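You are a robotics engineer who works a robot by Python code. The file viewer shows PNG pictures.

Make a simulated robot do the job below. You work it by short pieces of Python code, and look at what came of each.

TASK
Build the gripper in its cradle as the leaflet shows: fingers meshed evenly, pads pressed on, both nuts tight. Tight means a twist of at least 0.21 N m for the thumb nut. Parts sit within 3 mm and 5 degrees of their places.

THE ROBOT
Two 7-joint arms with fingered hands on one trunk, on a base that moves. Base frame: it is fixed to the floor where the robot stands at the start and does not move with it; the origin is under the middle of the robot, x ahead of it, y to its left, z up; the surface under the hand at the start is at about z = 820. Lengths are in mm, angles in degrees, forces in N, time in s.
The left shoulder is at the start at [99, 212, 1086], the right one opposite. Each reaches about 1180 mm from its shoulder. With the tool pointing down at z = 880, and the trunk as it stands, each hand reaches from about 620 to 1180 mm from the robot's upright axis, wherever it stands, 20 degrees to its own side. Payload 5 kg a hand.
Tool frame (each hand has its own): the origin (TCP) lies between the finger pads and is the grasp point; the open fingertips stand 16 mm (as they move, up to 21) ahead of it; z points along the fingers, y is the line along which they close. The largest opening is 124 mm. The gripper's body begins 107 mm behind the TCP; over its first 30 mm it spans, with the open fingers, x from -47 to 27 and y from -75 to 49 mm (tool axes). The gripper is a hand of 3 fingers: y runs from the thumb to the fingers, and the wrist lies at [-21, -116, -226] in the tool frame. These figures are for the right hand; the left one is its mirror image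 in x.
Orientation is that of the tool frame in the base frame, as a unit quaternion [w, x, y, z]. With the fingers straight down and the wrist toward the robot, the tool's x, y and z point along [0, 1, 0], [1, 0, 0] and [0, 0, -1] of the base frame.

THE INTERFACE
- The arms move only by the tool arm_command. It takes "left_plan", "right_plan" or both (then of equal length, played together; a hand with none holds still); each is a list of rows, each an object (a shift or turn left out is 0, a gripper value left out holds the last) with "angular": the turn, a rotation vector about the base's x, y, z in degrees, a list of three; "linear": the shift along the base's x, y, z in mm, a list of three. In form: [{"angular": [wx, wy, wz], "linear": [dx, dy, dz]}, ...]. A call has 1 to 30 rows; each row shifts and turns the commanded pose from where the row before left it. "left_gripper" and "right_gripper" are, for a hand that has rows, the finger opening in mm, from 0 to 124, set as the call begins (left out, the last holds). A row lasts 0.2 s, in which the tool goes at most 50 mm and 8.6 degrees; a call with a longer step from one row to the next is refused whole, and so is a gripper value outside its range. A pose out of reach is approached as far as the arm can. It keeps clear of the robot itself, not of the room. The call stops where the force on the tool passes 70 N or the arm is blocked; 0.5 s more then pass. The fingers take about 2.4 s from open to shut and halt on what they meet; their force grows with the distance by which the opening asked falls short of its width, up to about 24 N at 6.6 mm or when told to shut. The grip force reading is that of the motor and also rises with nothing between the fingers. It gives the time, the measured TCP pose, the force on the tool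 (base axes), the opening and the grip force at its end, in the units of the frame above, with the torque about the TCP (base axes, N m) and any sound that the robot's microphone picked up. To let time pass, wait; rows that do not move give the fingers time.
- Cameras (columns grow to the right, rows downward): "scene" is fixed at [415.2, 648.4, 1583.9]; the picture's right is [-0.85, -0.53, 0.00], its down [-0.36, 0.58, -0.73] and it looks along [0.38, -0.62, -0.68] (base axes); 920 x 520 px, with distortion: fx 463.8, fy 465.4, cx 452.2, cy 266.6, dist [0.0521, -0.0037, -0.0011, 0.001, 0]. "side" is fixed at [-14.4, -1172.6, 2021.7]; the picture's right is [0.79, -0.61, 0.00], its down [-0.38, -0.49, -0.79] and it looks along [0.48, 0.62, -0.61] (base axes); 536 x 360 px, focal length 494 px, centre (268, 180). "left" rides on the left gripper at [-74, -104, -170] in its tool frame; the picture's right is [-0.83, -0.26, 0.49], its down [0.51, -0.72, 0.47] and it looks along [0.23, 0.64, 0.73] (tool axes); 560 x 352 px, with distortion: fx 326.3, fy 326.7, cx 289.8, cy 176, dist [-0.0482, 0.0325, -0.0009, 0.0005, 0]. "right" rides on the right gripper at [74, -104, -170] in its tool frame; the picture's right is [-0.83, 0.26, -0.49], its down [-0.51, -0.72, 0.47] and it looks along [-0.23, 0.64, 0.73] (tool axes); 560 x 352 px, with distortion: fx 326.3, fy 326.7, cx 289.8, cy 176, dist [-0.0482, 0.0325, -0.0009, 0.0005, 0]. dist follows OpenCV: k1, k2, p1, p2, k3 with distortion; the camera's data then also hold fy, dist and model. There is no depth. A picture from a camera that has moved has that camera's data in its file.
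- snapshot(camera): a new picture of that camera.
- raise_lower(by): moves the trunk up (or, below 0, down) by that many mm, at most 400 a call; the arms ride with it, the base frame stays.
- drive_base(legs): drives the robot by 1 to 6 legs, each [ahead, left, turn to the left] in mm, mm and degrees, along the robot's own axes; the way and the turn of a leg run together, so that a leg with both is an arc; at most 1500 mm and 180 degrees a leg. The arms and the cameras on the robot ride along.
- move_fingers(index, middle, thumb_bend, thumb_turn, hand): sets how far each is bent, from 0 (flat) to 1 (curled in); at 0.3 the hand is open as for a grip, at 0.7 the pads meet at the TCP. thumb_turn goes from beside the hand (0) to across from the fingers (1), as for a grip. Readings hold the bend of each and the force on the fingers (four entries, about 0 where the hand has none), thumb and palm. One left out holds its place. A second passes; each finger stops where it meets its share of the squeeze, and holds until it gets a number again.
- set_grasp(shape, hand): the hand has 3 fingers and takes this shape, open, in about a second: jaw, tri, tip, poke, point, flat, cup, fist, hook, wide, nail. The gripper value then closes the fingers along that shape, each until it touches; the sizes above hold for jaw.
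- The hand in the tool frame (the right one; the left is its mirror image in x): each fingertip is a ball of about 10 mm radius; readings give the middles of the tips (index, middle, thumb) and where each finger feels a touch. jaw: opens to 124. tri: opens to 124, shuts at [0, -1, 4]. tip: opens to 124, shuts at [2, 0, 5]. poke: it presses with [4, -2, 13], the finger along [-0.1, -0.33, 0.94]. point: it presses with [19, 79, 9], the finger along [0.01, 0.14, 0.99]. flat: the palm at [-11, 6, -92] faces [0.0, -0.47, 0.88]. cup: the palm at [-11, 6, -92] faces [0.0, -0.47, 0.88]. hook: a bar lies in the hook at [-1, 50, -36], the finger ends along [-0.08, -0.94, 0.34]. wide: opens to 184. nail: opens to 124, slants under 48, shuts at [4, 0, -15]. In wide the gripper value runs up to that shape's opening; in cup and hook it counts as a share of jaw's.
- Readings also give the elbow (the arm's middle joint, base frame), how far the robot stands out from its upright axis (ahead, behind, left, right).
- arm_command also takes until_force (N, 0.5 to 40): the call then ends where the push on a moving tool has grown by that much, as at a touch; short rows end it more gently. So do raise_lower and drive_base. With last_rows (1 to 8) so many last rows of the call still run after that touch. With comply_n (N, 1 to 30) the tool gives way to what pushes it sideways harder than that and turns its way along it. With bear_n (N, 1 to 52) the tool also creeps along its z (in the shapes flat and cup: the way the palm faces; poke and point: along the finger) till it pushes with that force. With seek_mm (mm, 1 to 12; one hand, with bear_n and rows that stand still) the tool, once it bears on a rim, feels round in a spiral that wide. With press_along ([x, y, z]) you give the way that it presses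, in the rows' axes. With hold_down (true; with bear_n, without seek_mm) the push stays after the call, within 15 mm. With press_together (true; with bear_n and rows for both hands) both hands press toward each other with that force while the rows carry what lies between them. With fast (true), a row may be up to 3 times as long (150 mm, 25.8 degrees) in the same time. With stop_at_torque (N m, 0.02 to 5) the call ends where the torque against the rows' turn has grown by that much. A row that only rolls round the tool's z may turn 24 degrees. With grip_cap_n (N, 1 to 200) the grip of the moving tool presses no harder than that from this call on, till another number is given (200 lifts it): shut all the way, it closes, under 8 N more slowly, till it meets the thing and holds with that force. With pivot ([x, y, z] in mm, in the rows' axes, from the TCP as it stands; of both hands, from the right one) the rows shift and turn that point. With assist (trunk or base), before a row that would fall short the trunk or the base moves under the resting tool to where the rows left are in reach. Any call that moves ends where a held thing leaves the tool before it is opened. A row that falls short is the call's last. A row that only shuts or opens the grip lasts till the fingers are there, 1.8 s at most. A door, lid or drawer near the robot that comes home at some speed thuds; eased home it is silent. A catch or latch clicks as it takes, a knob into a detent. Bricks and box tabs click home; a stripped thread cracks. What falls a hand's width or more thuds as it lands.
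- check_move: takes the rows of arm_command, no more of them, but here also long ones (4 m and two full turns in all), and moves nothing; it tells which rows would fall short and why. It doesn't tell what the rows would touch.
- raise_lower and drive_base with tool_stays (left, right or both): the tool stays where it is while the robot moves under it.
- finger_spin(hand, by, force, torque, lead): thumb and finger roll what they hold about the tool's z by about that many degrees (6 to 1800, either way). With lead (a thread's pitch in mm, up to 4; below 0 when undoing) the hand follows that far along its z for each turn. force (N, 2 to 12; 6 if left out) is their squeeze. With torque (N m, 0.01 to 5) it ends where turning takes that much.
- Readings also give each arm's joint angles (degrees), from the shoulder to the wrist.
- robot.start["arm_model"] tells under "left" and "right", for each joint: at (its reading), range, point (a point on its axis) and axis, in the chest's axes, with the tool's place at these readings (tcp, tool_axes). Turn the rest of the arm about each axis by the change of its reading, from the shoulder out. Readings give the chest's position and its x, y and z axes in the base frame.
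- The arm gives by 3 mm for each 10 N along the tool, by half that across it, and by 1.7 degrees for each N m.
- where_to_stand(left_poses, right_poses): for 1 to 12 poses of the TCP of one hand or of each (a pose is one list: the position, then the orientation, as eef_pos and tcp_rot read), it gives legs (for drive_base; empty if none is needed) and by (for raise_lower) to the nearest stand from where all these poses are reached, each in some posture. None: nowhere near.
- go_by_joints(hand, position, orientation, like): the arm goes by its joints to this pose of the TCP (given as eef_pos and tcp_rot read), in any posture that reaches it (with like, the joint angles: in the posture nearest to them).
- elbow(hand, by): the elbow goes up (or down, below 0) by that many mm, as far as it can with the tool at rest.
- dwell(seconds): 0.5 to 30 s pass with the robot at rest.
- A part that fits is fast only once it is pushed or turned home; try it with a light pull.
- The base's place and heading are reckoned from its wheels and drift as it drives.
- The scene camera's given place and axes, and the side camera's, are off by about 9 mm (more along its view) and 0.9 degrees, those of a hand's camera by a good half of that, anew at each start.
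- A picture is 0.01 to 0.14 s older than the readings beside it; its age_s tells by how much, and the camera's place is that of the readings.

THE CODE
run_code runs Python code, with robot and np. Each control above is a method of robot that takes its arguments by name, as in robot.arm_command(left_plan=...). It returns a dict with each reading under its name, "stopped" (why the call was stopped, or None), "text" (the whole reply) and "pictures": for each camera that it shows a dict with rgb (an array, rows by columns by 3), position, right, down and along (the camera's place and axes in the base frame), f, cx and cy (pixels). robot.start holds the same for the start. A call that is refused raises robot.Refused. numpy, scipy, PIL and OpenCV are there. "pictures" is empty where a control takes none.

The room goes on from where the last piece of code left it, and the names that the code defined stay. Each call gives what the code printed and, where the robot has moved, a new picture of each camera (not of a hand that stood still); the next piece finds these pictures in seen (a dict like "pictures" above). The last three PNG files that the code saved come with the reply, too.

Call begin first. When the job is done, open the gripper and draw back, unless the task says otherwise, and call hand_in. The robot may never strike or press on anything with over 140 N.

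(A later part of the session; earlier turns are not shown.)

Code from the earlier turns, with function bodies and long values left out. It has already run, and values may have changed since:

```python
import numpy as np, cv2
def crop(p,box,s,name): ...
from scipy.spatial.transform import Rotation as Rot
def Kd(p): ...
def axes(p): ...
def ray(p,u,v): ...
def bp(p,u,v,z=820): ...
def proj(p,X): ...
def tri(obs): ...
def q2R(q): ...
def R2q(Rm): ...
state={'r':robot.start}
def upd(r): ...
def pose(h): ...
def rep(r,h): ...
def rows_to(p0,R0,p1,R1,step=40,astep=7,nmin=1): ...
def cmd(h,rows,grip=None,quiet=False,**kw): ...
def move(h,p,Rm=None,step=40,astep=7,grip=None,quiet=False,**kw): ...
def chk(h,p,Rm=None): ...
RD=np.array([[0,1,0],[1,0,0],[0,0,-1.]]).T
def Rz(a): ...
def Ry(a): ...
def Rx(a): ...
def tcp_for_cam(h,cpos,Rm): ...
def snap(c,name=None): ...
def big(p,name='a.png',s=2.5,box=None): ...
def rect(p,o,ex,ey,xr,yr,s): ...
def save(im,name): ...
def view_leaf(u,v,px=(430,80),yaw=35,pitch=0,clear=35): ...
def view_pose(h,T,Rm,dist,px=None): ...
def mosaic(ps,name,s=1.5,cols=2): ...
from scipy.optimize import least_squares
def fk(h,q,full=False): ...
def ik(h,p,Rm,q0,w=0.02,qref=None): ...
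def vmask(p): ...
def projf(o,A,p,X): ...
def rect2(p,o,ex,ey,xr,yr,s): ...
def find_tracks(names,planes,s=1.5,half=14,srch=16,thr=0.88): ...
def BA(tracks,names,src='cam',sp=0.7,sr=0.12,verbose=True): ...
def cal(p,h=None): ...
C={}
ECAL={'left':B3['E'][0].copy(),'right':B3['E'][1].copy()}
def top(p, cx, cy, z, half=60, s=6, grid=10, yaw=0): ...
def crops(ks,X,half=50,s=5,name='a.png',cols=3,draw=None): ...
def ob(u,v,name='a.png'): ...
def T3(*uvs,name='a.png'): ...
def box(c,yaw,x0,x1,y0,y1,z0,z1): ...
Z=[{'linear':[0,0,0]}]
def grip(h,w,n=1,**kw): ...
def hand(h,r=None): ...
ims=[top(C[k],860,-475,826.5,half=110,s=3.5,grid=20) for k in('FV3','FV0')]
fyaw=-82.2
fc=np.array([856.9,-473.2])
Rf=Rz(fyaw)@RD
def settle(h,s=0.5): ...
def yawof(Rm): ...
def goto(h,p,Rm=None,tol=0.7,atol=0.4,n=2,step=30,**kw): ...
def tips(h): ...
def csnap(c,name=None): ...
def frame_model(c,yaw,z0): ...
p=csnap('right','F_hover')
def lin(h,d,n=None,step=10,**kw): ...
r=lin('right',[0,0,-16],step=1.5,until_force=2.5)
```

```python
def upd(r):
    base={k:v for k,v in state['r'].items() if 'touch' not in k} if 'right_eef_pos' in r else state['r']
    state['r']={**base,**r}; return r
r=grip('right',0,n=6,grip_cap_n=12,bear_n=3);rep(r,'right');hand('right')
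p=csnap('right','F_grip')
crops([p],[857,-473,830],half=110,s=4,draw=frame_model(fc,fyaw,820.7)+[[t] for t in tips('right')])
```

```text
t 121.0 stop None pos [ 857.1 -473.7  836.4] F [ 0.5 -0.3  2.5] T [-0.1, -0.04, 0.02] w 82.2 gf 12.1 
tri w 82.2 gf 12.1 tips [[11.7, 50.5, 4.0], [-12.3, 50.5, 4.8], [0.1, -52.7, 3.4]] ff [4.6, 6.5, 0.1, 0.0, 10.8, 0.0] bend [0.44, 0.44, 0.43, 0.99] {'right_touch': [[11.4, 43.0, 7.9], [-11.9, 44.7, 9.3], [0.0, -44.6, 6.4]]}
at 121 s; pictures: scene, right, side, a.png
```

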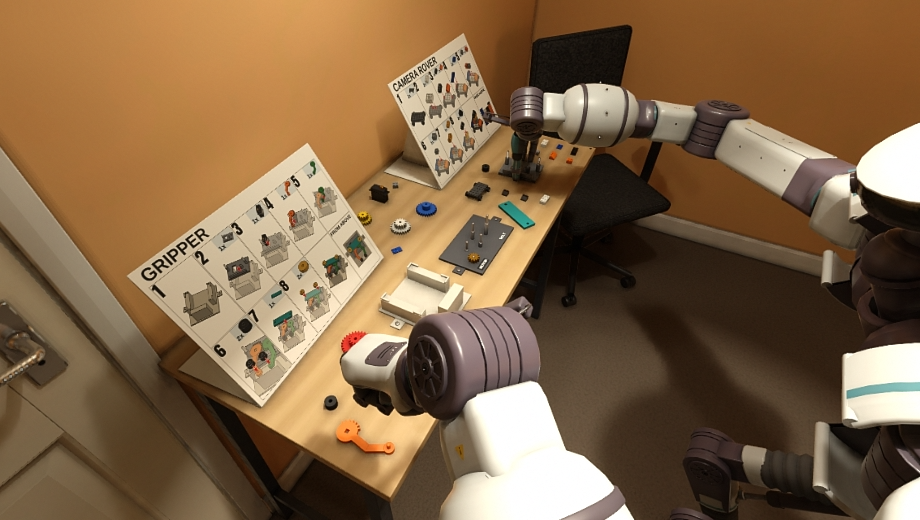

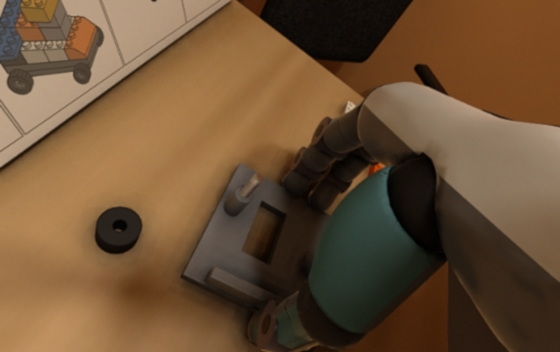

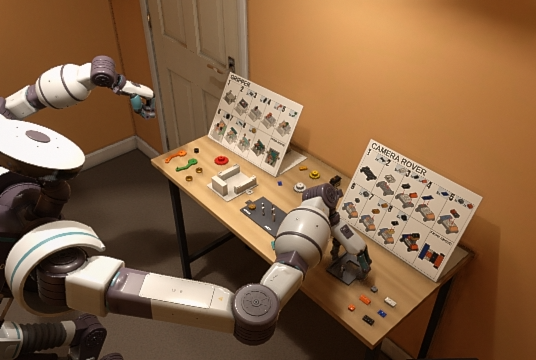

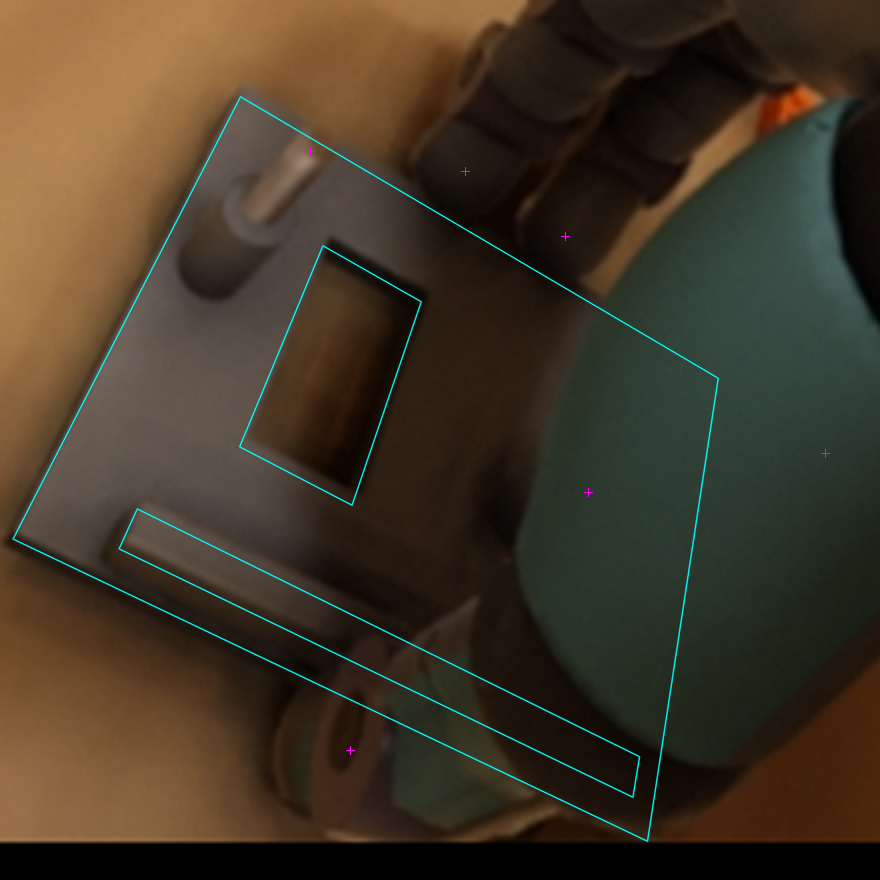

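```python
r=lin('right',[0,0,8],step=2);hand('right')
r=settle('right',1.0);rep(r,'right');hand('right')
p=csnap('right','F_lift')
crops([C['F_grip'],p],pose('right')[0]+[0,0,-8],half=110,s=3)
```

```text
t 122.3 stop None pos [ 857.2 -474.5  841.5] F [ 0.6  0.  -1. ] T [-0.04, 0.01, -0.04] w 73.9 gf 11.6 
tri w 73.9 gf 11.6 tips [[12.1, 44.8, 5.2], [-11.5, 48.2, 4.8], [-0.4, -49.0, 3.9]] ff [3.9, 6.9, 0.1, 0.0, 9.5, 0.0] bend [0.47, 0.45, 0.46, 1.0] {'right_touch': [[17.1, 46.9, 14.6], [-6.8, 47.2, 15.7], [0.5, -41.4, 7.3]]}
t 123.3 stop None pos [ 857.2 -474.5  841.7] F [-0.1 -0.3 -0.5] T [-0.03, 0.0, -0.02] w 73.7 gf 12.2 
tri w 73.7 gf 12.2 tips [[12.1, 44.8, 5.2], [-13.3, 48.4, 4.9], [-0.4, -49.0, 3.9]] ff [3.8, 8.0, 0.0, 0.0, 10.2, 0.1] bend [0.47, 0.45, 0.46, 1.0] {'right_touch': [[16.9, 47.1, 15.6], [-7.3, 46.6, 16.4], [0.1, -40.5, 7.1]]}
at 123 s; pictures: scene, right, side, a.png
```

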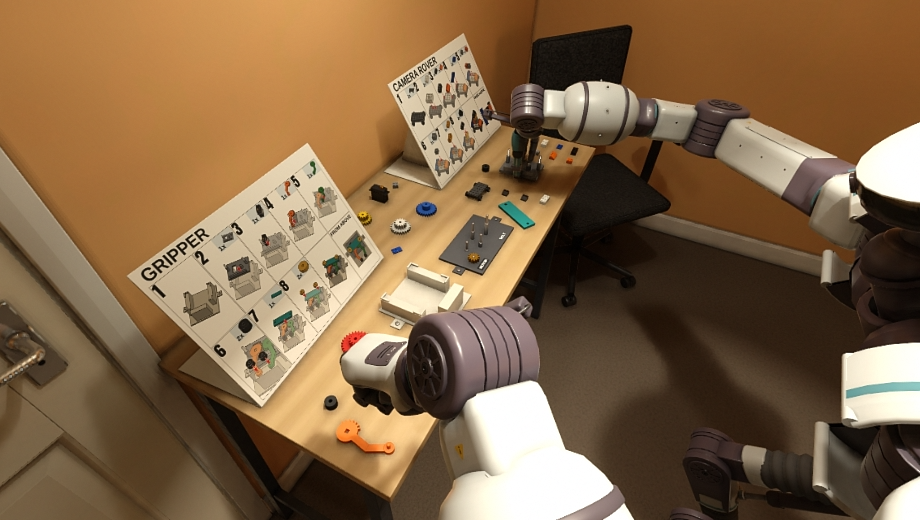

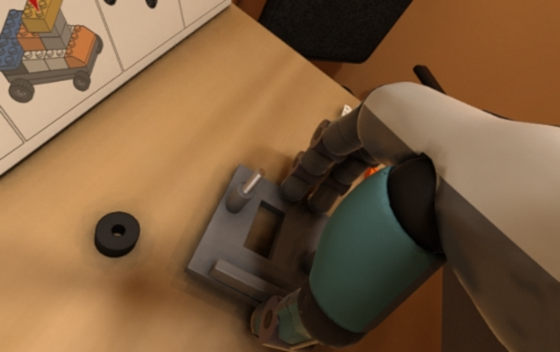

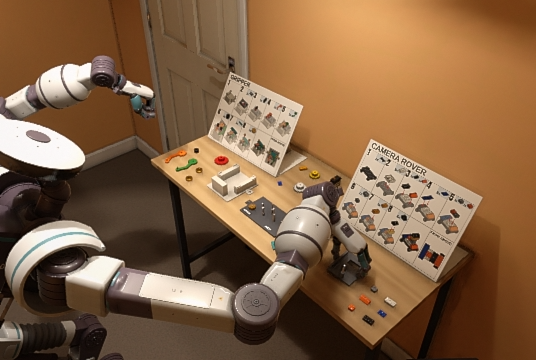

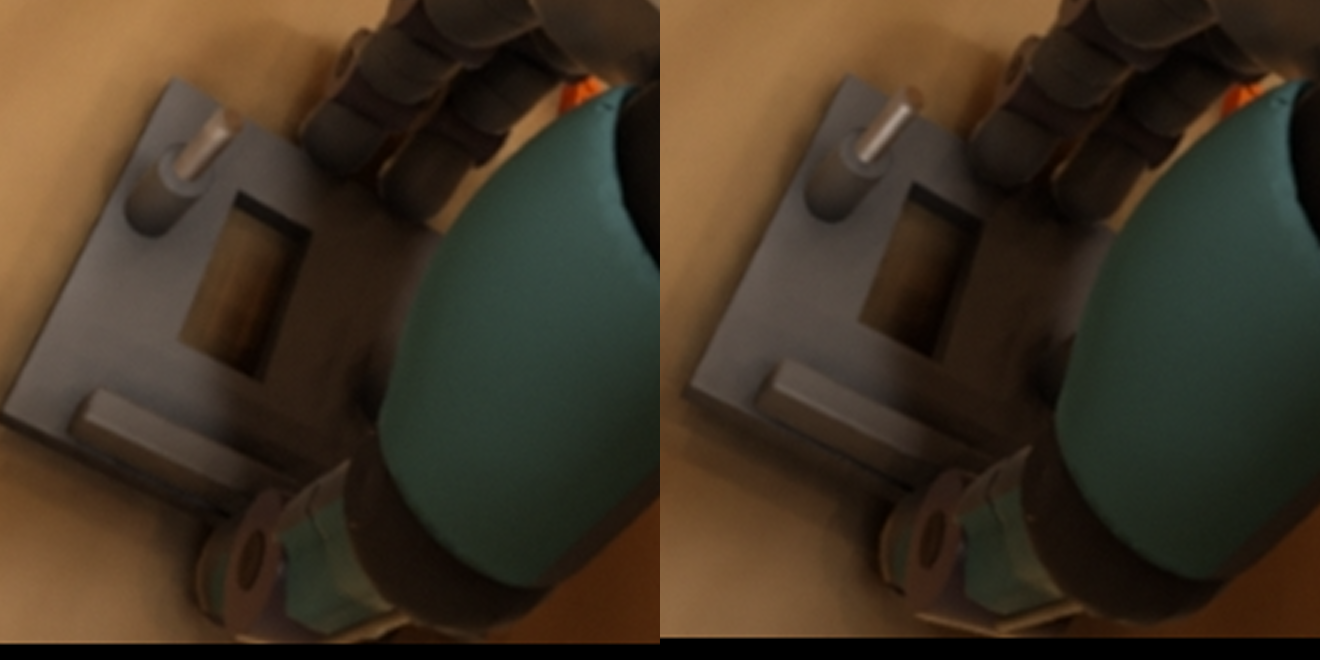

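```python
r=lin('right',[0,0,-6],step=1,until_force=3);hand('right')
r=grip('right',100,n=4);hand('right')
lin('right',[0,0,80],step=16)
goto('right',[850,-490,930],Rz(7.8)@RD,n=0,grip=124)
p=csnap('right','F_2')
crops([p],[857,-473,830],half=80,s=6,draw=frame_model(fc,fyaw,820.7))
```

```text
t 124.6 stop stopped in row 4 (right hand): the force on the tool changed by as much as was asked; the commanded pose now lies on the row's line, as far along as the tool got pos [ 858.  -474.   841.8] F [0.9 0.2 0.3] T [-0.07, 0.0, -0.02] w 73.7 gf 12.2 
tri w 73.7 gf 12.2 tips [[12.1, 44.8, 5.2], [-13.3, 48.4, 4.9], [-0.4, -49.0, 3.9]] ff [3.9, 8.3, 0.0, 0.0, 10.3, 0.0] bend [0.47, 0.45, 0.46, 1.0] {'right_touch': [[18.4, 47.1, 15.9], [-7.3, 46.7, 16.1], [-0.4, -41.5, 8.1]]}
tri w 101.5 gf 0.1 tips [[11.8, 58.8, 4.5], [-11.6, 59.2, 4.9], [0.1, -60.6, 3.7]] ff [0.0, 0.0, 0.0, 0.0, 0.0, 0.1] bend [0.38, 0.37, 0.38, 0.99] {}
t 128.0 stop None pos [ 857.5 -473.5  922.7] F [ 0.1  0.4 -0.2] T [0.02, 0.0, 0.01] w 101.5 gf 0.1 
right at [ 849.9 -490.2  930.1] err [-0.1 -0.2  0.1] aerr [-0.09  0.08 -0.26] F [-0.8 -0.4  0.9] it 0
at 132 s; pictures: scene, right, side, a.png
```

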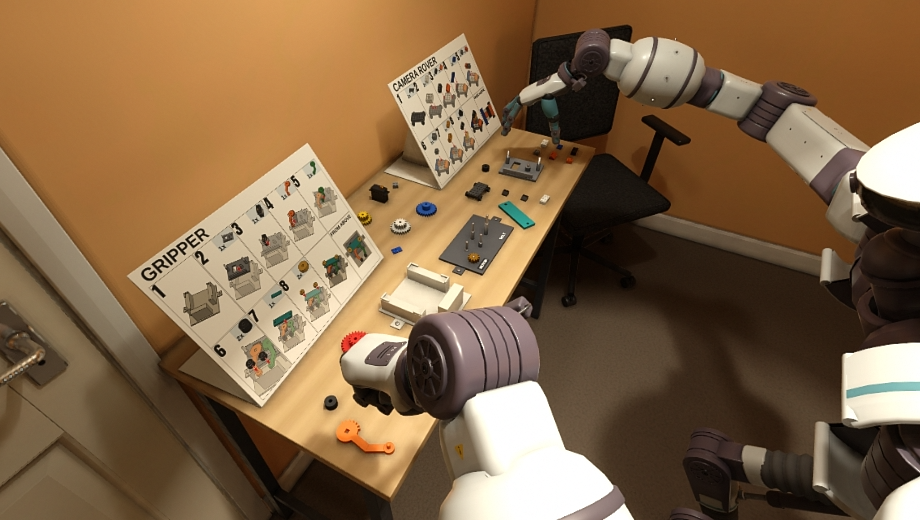

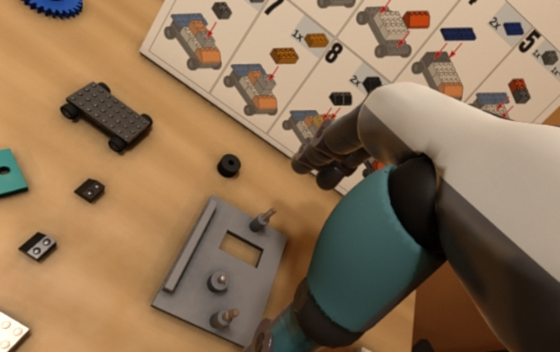

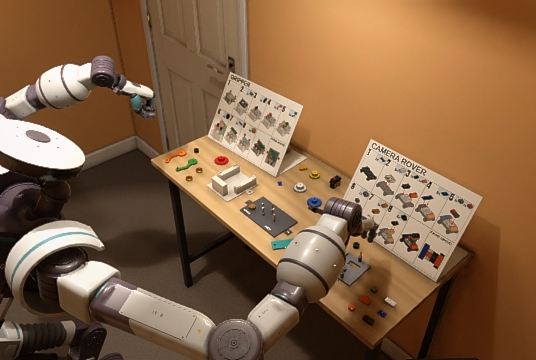

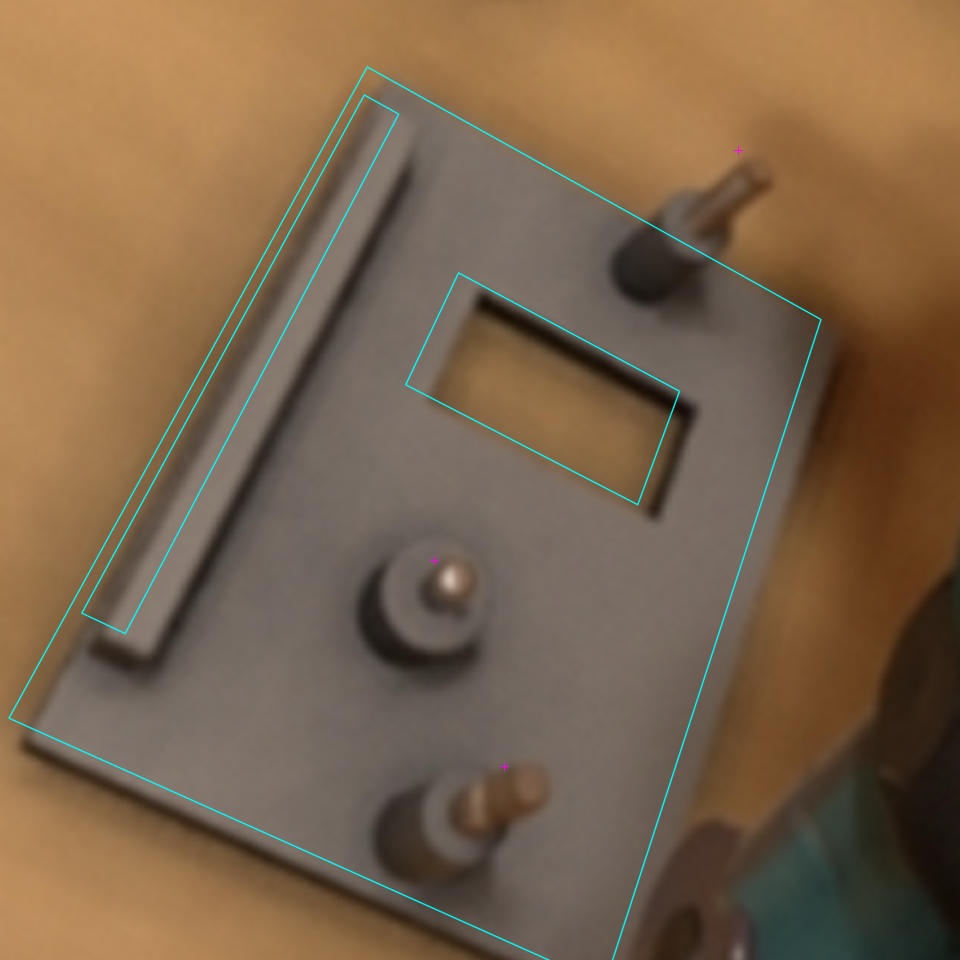

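```python
FP=dict(studL=(7.2,47,49.3),studR=(7.2,-47,49.3),pin=(-5.8,-20,26.7),wFL=(-16.2,30.3,6),wBL=(24.6,30.3,6),wBR=(24.6,9.7,6),wFR=(-16.2,9.7,6),FL=(-44,55,6),BL=(44,55,6),BR=(44,-55,6),FR=(-44,-55,6))
def fitpose(obs,x0,free=(0,1,5),prior=None):
    # obs: list of (localpt,(p,u,v)); x0=[x,y,z,rx,ry,yaw]
    x0=np.array(x0,float);free=list(free)
    def full(v): x=x0.copy();x[free]=v;return x
    def f(v):
        x=full(v);Rr=Rot.from_rotvec([x[3],x[4],0],degrees=True).as_matrix()@Rz(x[5])
        e=[proj(p,x[:3]+Rr@np.array(l,float))[0]-[u,v_] for l,(p,u,v_) in obs]
        return np.concatenate(e+([] if prior is None else [((x-x0)*prior)[free]]))
    s=least_squares(f,x0[free]);x=full(s.x)
    with np.printoptions(precision=2): print('pose',x,'rms px',np.sqrt((s.fun**2).mean()).round(2))
    return x
o=[(FP[k],ob(*uv)) for k,uv in dict(studL=(753,176),studR=(527,788),pin=(451,580),wFL=(480,292),wBL=(699,408),wBR=(657,522),wFR=(428,403),FR=(22,735),BL=(840,338)).items()]
x=fitpose(o,[*fc,820.7,0,0,fyaw])
fc=x[:2];fyaw=x[5]
gc=fc+(Rz(fyaw)@[7.2,0,0])[:2];Rg=Rz(fyaw+90)@RD
# fingers' V stands 57.2, thumb 62.5 from the middle; tips' middle is 0.8 behind the TCP
tg=gc+(Rz(fyaw+90)@[-2.6+0.8,0,0])[:2]
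print(gc,tg)
goto('right',[*tg,890],Rg,n=0);hand('right');print(tips('right'))
p=csnap('right','F_3')
crops([p],[857,-477,840],half=110,s=4,draw=frame_model(fc,fyaw,820.7))
```

```text
pose [ 856.06 -477.08  820.7     0.      0.    -82.74] rms px 0.49
[ 857.  -484.2] [ 855.2 -484.4]
right at [ 855.1 -484.7  889.5] err [-0.09 -0.25 -0.5 ] aerr [-0.09  0.08  0.04] F [-0.4 -0.3 -0.1] it 0
tri w 115.0 gf 0.1 tips [[11.6, 70.5, 3.7], [-11.9, 72.2, 5.0], [-0.3, -71.5, 1.7]] ff [0.0, 0.0, 0.1, 0.0, 0.0, 0.0] bend [0.3, 0.3, 0.34, 0.97] {}
[[ 923.6 -464.2  885.7]
 [ 928.2 -487.3  884.4]
 [ 784.2 -494.1  887.9]]
at 135 s; pictures: scene, right, side, a.png
```

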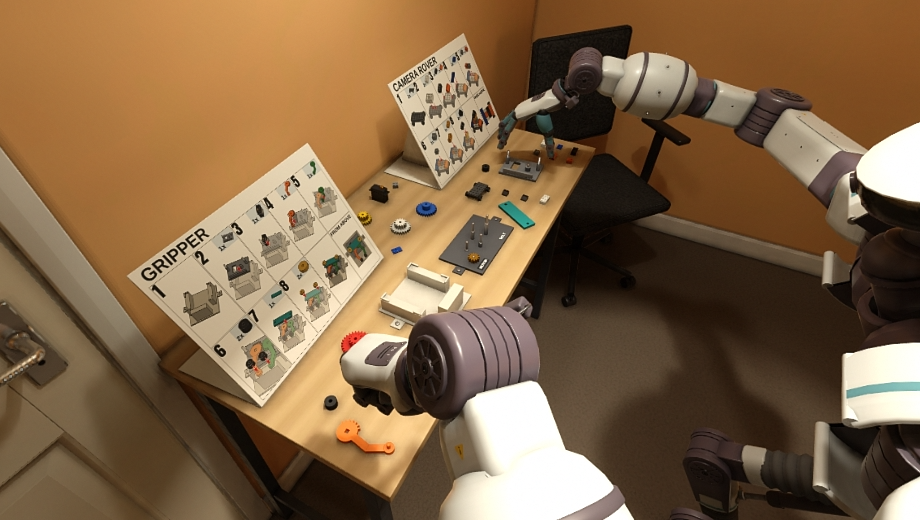

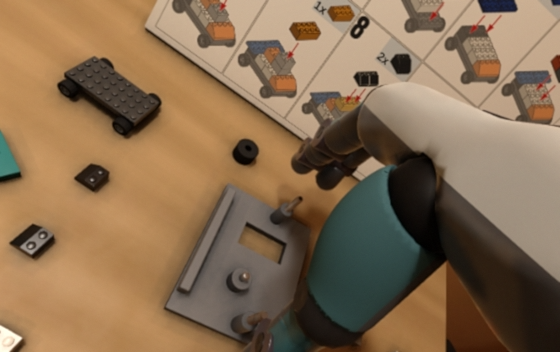

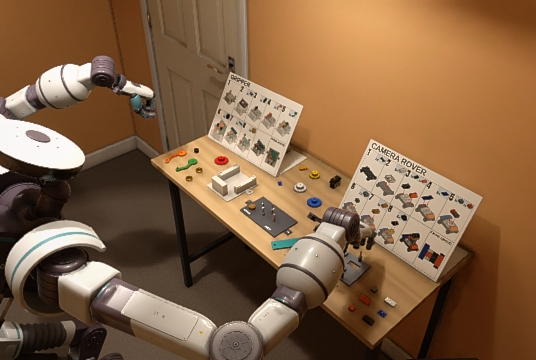

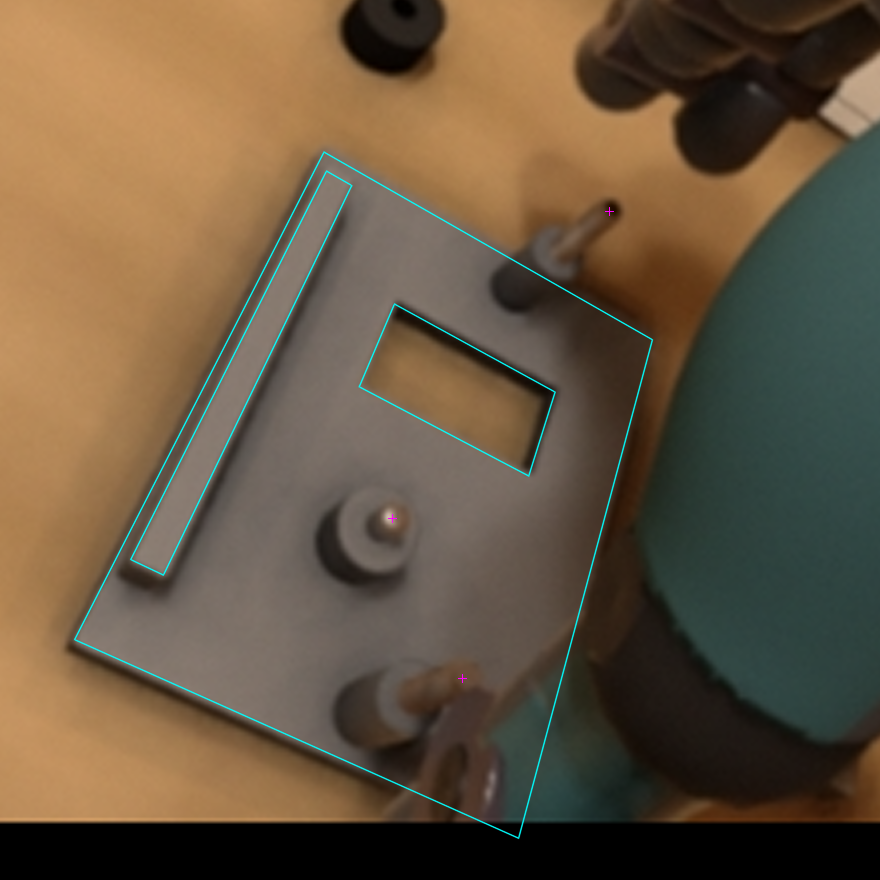

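```python
r=lin('right',[0,0,-46.5],step=4,until_force=3);hand('right')
if not r['stopped']:
    r=grip('right',0,n=6,grip_cap_n=12);rep(r,'right');hand('right')
p=csnap('right','F_4')
crops([p],[857,-477,840],half=110,s=4,draw=frame_model(fc,fyaw,820.7))
```

```text
t 140.0 stop None pos [ 854.6 -485.   842.7] F [0.  0.5 0.1] T [0.03, -0.01, -0.01] w 115.0 gf 0.1 
tri w 115.0 gf 0.1 tips [[11.6, 70.5, 3.7], [-11.9, 72.2, 5.0], [-0.3, -71.5, 1.7]] ff [0.1, 0.0, 0.0, 0.1, 0.1, 0.0] bend [0.3, 0.3, 0.34, 0.97] {}
t 142.3 stop None pos [ 854.6 -485.   842.6] F [0.2 0.6 0.6] T [-0.02, -0.05, -0.03] w 96.3 gf 12.6 
tri w 96.3 gf 12.6 tips [[12.1, 54.1, 4.8], [-13.2, 58.3, 5.3], [-1.9, -59.0, 4.2]] ff [6.4, 4.9, 0.0, 0.0, 9.8, 0.1] bend [0.41, 0.39, 0.38, 0.99] {'right_touch': [[16.4, 56.5, 13.5], [-8.9, 56.7, 11.5], [-1.9, -51.4, 1.5]]}
at 142 s; pictures: scene, right, side, a.png
```

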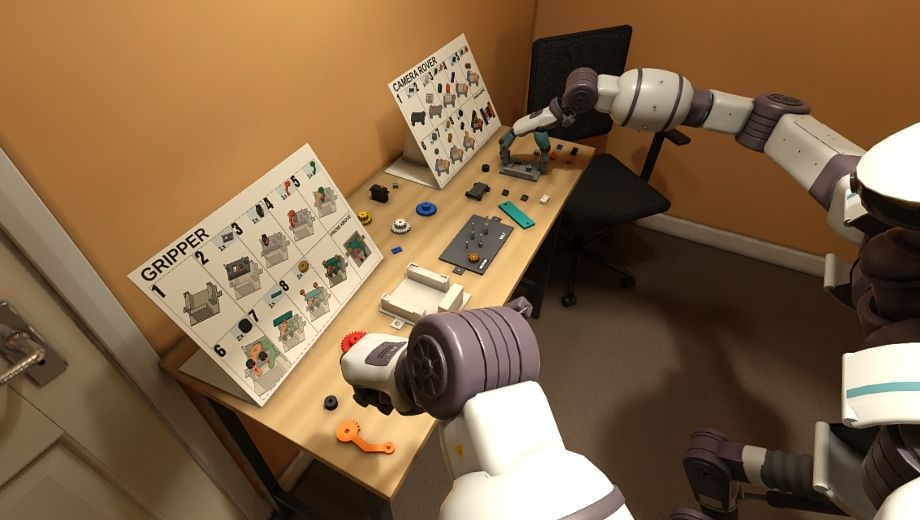

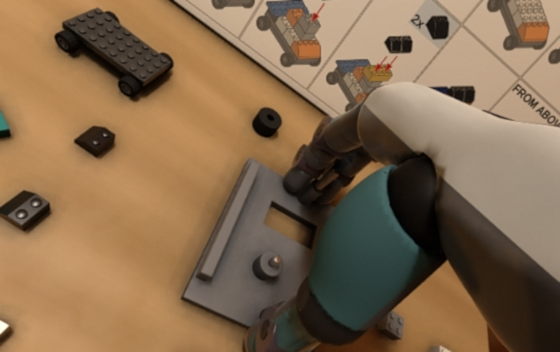

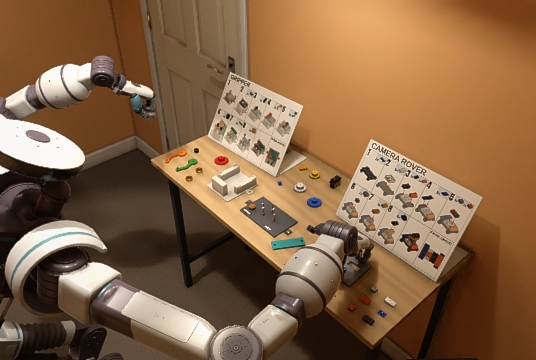

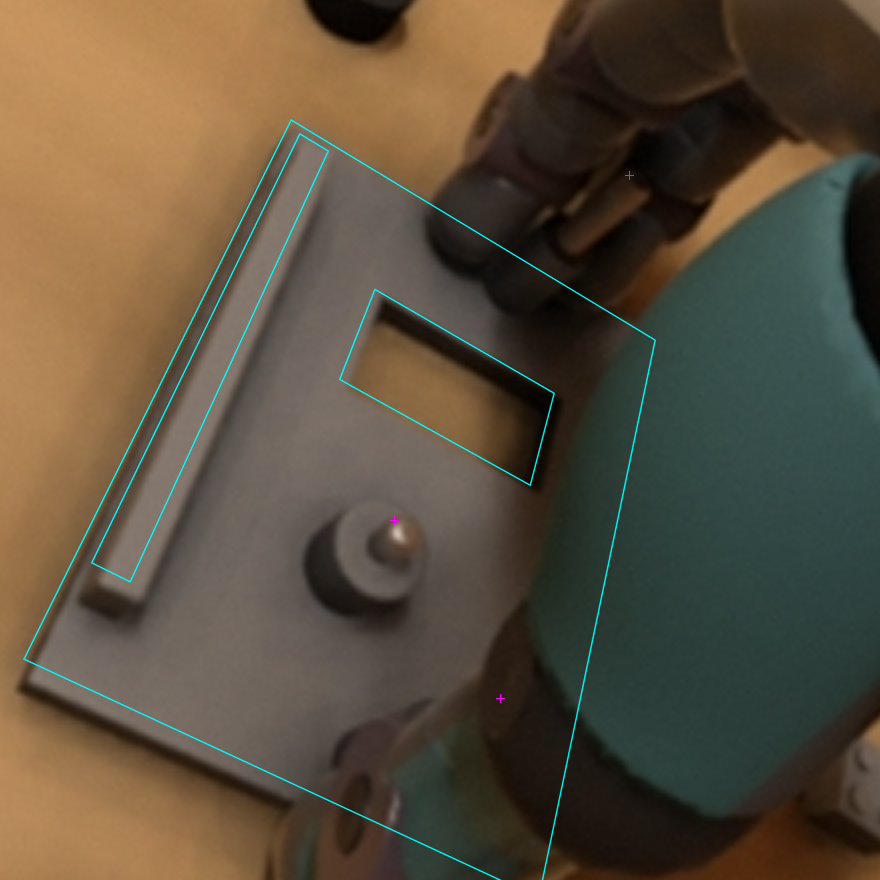

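```python
r=grip('right',112,n=3);hand('right')
ax=Rz(fyaw+90)@[0,-1.3,0]
r=cmd('right',[{'linear':[0,0,1.5],'angular':ax.tolist()}]+Z)
r=grip('right',0,n=6,grip_cap_n=14);rep(r,'right');hand('right');print(tips('right'))
csnap('right','F_5')
r=lin('right',[0,0,10],step=2);hand('right')
r=settle('right',1.0);rep(r,'right');hand('right')
p=csnap('right','F_6')
crops([C['F_5'],p],pose('right')[0]+[0,0,-12],half=110,s=3)
```

```text
tri w 112.4 gf 0.1 tips [[13.3, 66.9, 5.7], [-12.5, 66.4, 4.9], [-0.1, -66.6, 3.8]] ff [0.0, 0.1, 0.1, 0.0, 0.0, 0.1] bend [0.34, 0.34, 0.34, 0.98] {}
t 144.5 stop None pos [ 855.4 -484.1  842.9] F [ 0.4  0.5 -0.2] T [-0.03, 0.0, 0.01] w 112.2 gf 0.2 
t 146.6 stop stopped in row 5 (right hand): the held thing left the tool; the commanded pose is now the measured one pos [ 855.4 -484.   843. ] F [ 0.2 -0.2  0.7] T [0.0, 0.01, -0.03] w 46.4 gf 13.7 
tri w 46.4 gf 13.7 tips [[11.8, 31.2, 3.7], [-12.8, 30.8, 2.8], [1.1, -23.1, 1.2]] ff [0.5, 0.1, 0.0, 0.0, 0.5, 0.0] bend [0.57, 0.57, 0.57, 1.0] {'right_touch': [[11.1, 21.4, 4.1], None, [-5.4, -14.9, 0.6]]}
[[ 885.  -468.4  840.2]
 [ 887.6 -492.8  841. ]
 [ 832.4 -485.8  841.2]]
t 147.7 stop stopped in row 3 (right hand): the held thing left the tool; the commanded pose is now the measured one pos [ 854.9 -485.2  847.5] F [ 0.8 -0.2 -0.4] T [0.04, -0.01, -0.03] w 23.1 gf 9.6 
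tri w 23.1 gf 9.6 tips [[11.4, 17.9, 3.8], [-13.3, 19.4, 4.0], [0.9, -14.0, 1.3]] ff [0.4, 0.1, 0.0, 0.1, 0.1, 0.0] bend [0.65, 0.65, 0.64, 1.0] {'right_touch': [[7.0, 10.9, 6.7], None, None]}
t 148.8 stop None pos [ 854.8 -485.2  847.8] F [0.8 1.1 0.7] T [0.01, -0.02, 0.01] w 17.9 gf 6.4 
tri w 17.9 gf 6.4 tips [[11.7, 15.7, 4.0], [-12.6, 15.0, 3.5], [0.9, -14.0, 1.3]] ff [1.2, 0.1, 0.0, 0.0, 0.7, 0.0] bend [0.66, 0.67, 0.65, 1.0] {'right_touch': [[8.8, 8.9, 6.4], None, [1.5, -4.8, 7.2]]}
at 149 s; pictures: scene, right, side, a.png
```

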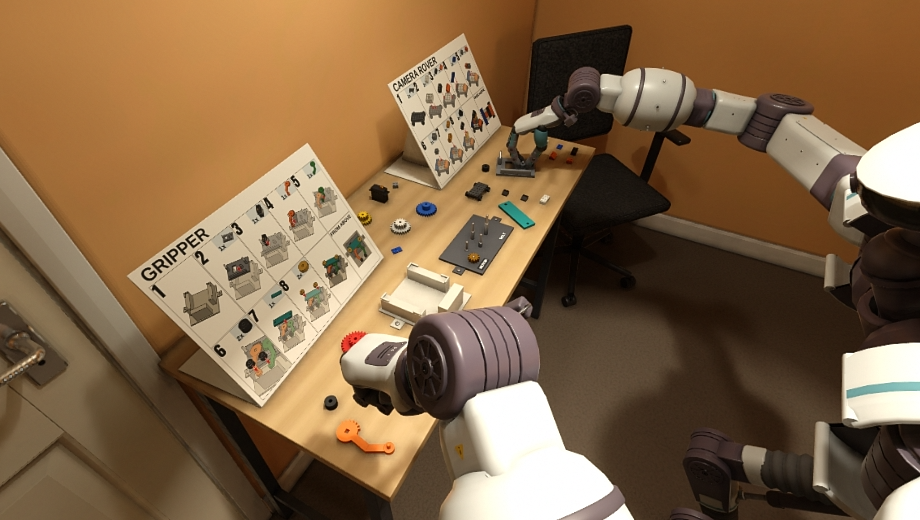

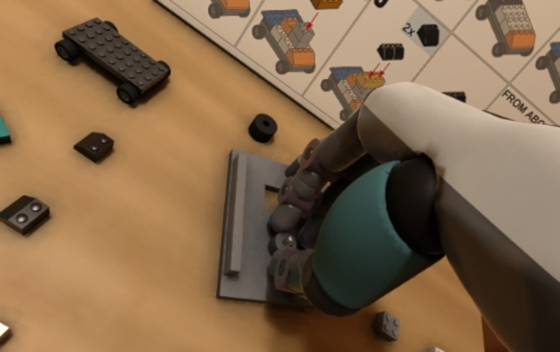

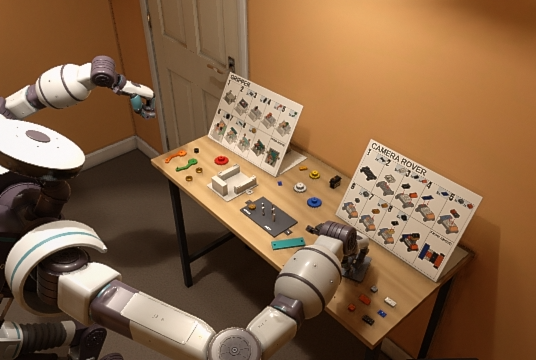

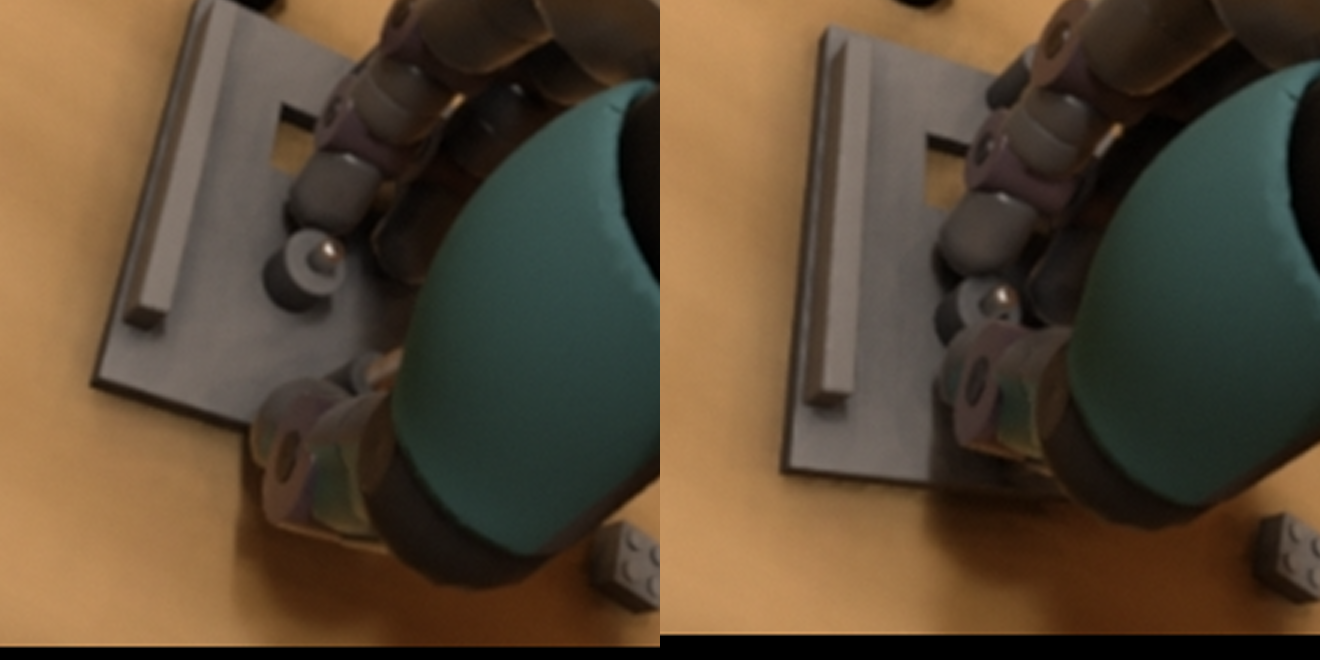

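```python
r=grip('right',28,n=2);hand('right')
r=lin('right',[0,0,50],step=5,until_force=3);hand('right')
if not r['stopped']:
    goto('right',[850,-520,935],Rz(7.8)@RD,n=0,grip=100)
    p=csnap('right','F_7')
    crops([p],[880,-477,830],half=80,s=6)
```

```text
tri w 26.7 gf 0.0 tips [[11.6, 23.9, 4.4], [-11.0, 23.2, 5.3], [0.6, -24.2, 4.4]] ff [0.1, 0.1, 0.1, 0.0, 0.0, 0.0] bend [0.6, 0.61, 0.62, 1.0] {}
t 152.9 stop None pos [ 853.8 -485.1  897.1] F [0.  0.4 0.4] T [0.03, 0.03, 0.0] w 27.3 gf 0.1 
tri w 27.3 gf 0.1 tips [[11.6, 23.9, 4.4], [-11.8, 24.5, 3.7], [0.6, -24.2, 4.4]] ff [0.0, 0.0, 0.0, 0.0, 0.1, 0.1] bend [0.6, 0.61, 0.61, 1.0] {}
right at [ 851.  -519.3  935.9] err [1.  0.7 0.9] aerr [ 0.    0.   -0.18] F [0.4 0.1 0.3] it 0
at 154 s; pictures: scene, right, side, a.png
```

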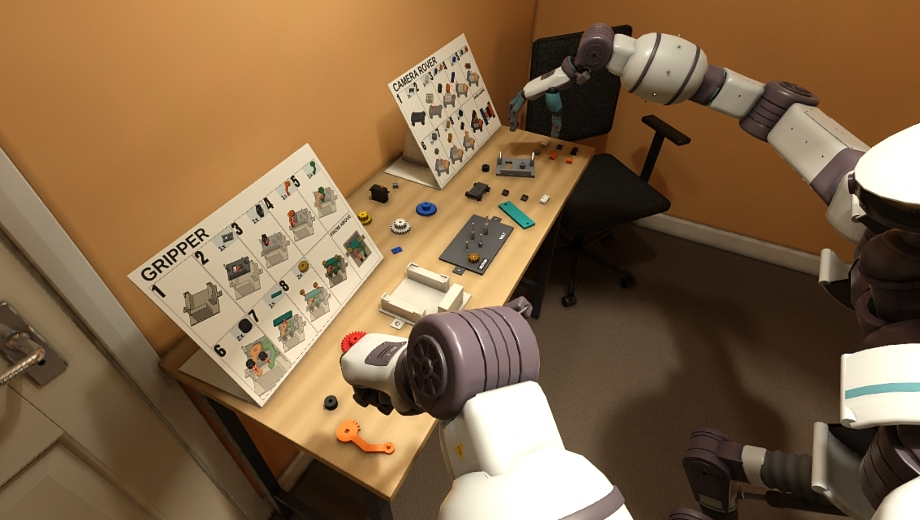

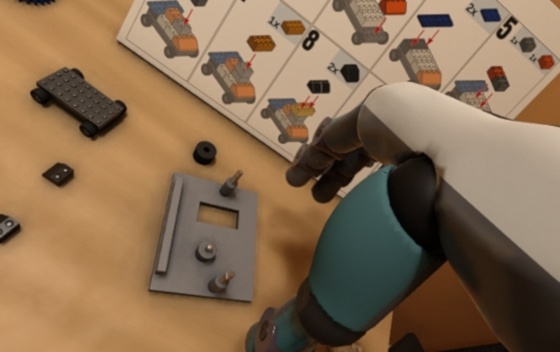

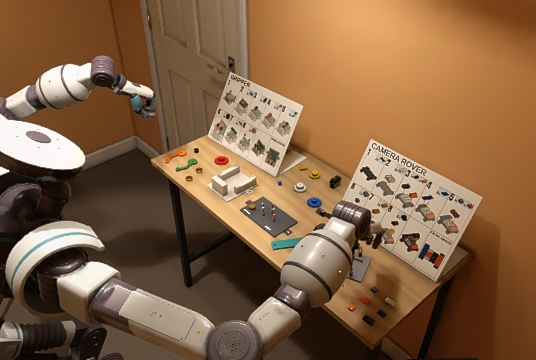

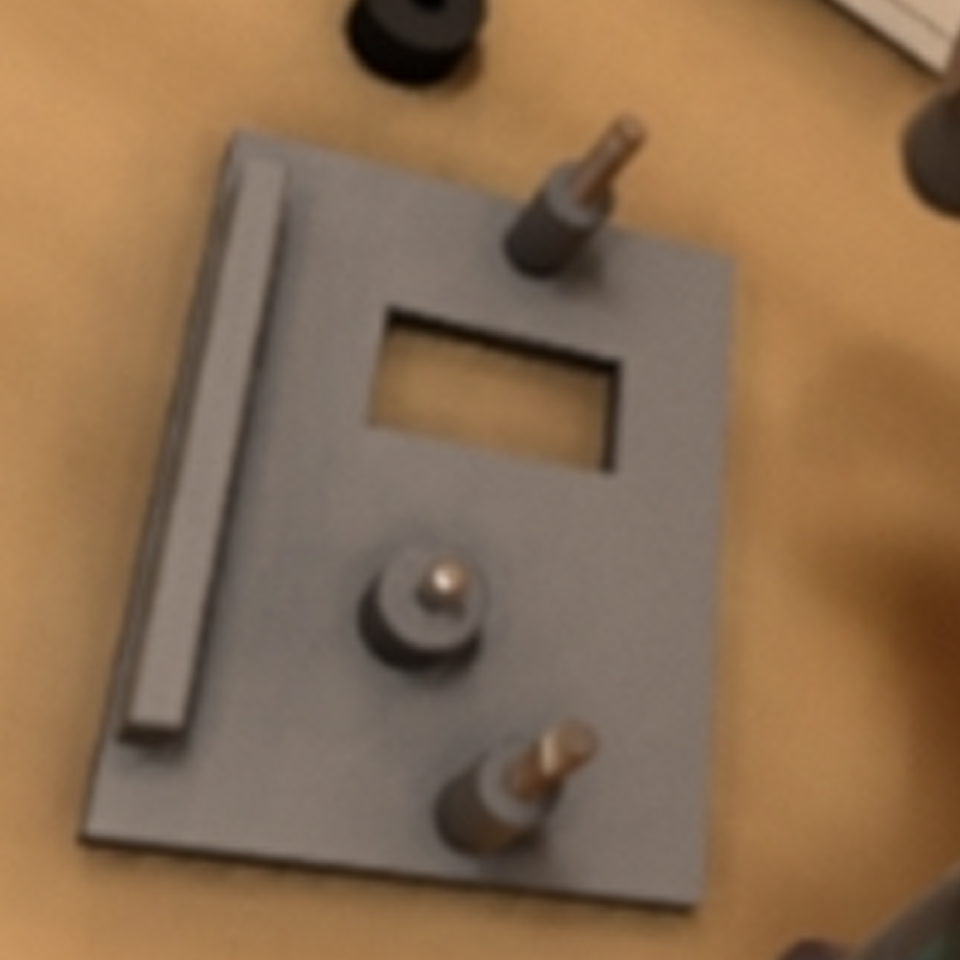

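```python
o=[(FP[k],ob(*uv)) for k,uv in dict(studL=(628,131),studR=(573,743),pin=(447,580),wFL=(388,304),wBL=(623,359),wBR=(615,474),wFR=(366,425),FR=(82,830),BL=(737,262),BR=(698,903),FL=(236,128)).items()]
x=fitpose(o,[*fc,820.7,0,0,fyaw])
fc=x[:2];fyaw=x[5]
Rf=Rz(fyaw)@Ry(-1.0)@RD   # thumb a little lower
tg=fc+(Rz(fyaw)@[-3,-2,0])[:2]
goto('right',[*tg,900],Rf,n=0,grip=100)
goto('right',[*tg,850],Rf,n=0,step=10);hand('right');print(tips('right'))
p=csnap('right','F_8')
crops([p],[*fc,830],half=110,s=4,draw=frame_model(fc,fyaw,820.7))
```

```text
pose [ 876.6  -476.87  820.7     0.      0.    -64.62] rms px 0.49
right at [ 871.4 -476.1  898.9] err [-2.11 -1.08 -1.1 ] aerr [-0.08  0.09  0.27] F [-0.1 -0.3  0.5] it 0
right at [ 873.6 -474.9  849. ] err [ 0.09  0.12 -1.  ] aerr [ 0.06  0.   -0.2 ] F [-0.3 -1.1  0.2] it 0
tri w 102.6 gf 0.0 tips [[13.2, 59.0, 5.0], [-12.2, 59.0, 5.0], [0.0, -61.0, 4.5]] ff [0.0, 0.0, 0.1, 0.1, 0.0, 0.0] bend [0.38, 0.38, 0.37, 0.98] {}
[[ 910.7 -522.7  845. ]
 [ 887.7 -533.6  845. ]
 [ 847.7 -419.8  843.5]]
at 160 s; pictures: scene, right, side, a.png
```

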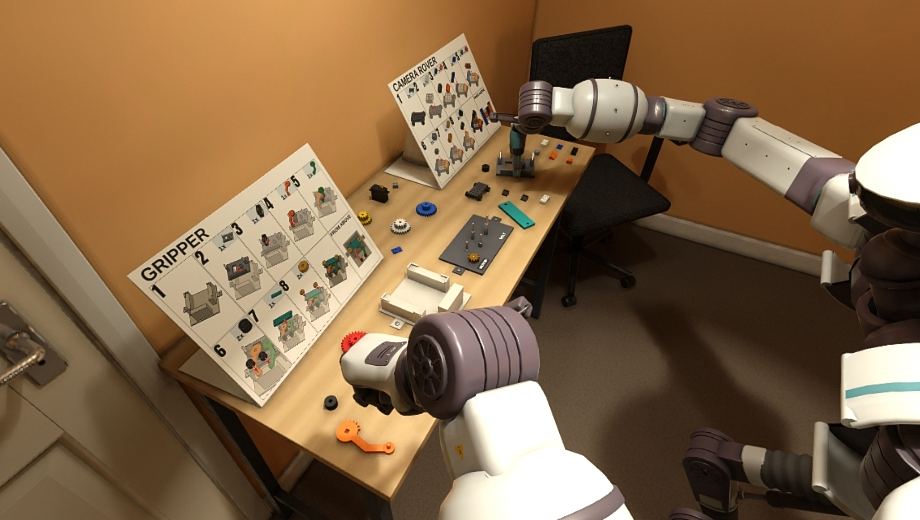

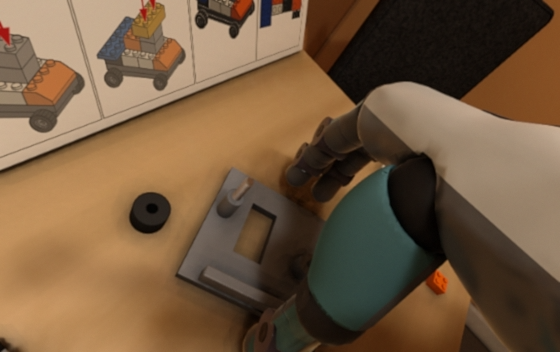

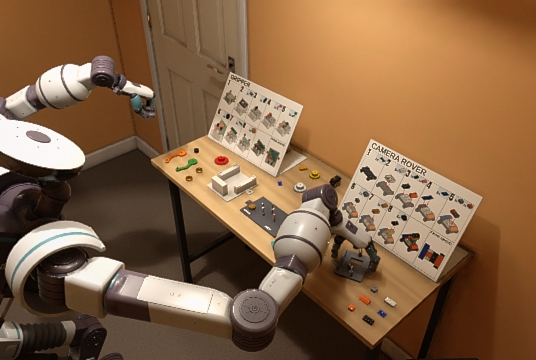

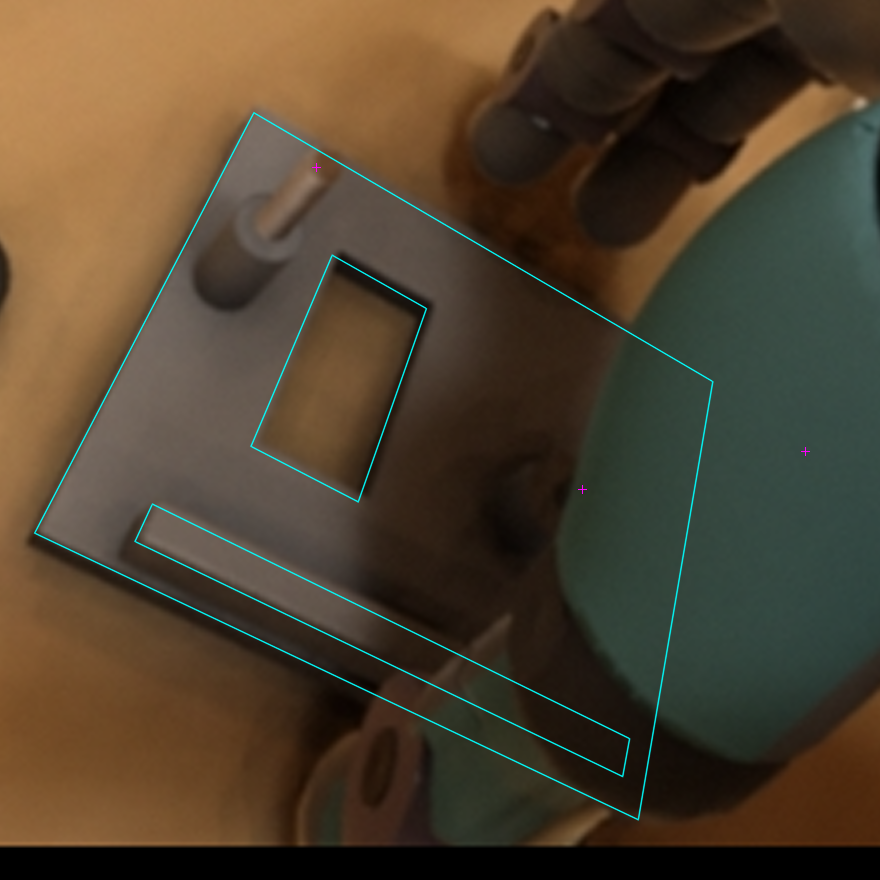

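```python
r=lin('right',[0,0,-14],step=1.5,until_force=2);hand('right');print(tips('right'))
r=grip('right',0,n=6,grip_cap_n=9);rep(r,'right');hand('right')
csnap('right','F_9')
if not r['stopped']:
    r=lin('right',[0,0,12],step=2);hand('right')
    r=settle('right',1.0);rep(r,'right');hand('right')
p=csnap('right','F_10')
crops([C['F_9'],p],pose('right')[0]+[0,0,-12],half=110,s=3)
```

```text
t 162.7 stop None pos [ 874.  -475.   835.2] F [-0.5  0.2  0.5] T [0.1, 0.05, -0.01] w 103.8 gf 11.4 
tri w 103.8 gf 11.4 tips [[13.2, 59.0, 5.0], [-12.2, 59.0, 5.0], [0.0, -61.0, 4.5]] ff [0.0, 0.1, 0.0, 0.0, 1.5, 0.0] bend [0.38, 0.38, 0.36, 0.98] {'right_touch': [None, None, [2.3, -67.4, 14.0]]}
[[ 911.1 -522.8  831.2]
 [ 888.1 -533.7  831.2]
 [ 848.1 -419.9  829.7]]
t 163.4 stop stopped in row 1 (right hand): the held thing left the tool; the commanded pose is now the measured one pos [ 874.5 -475.4  836.1] F [-0.1 -0.1  1.6] T [-0.04, -0.02, 0.03] w 89.9 gf 5.1 
tri w 89.9 gf 5.1 tips [[12.5, 54.3, 4.7], [-12.0, 53.0, 5.8], [0.2, -52.5, 4.6]] ff [0.3, 0.8, 0.0, 0.0, 0.6, 0.0] bend [0.41, 0.42, 0.41, 0.99] {'right_touch': [[12.3, 46.3, 9.1], [-12.1, 45.8, 8.7], [-0.7, -43.4, 6.6]]}
at 163 s; pictures: scene, right, side, a.png
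```

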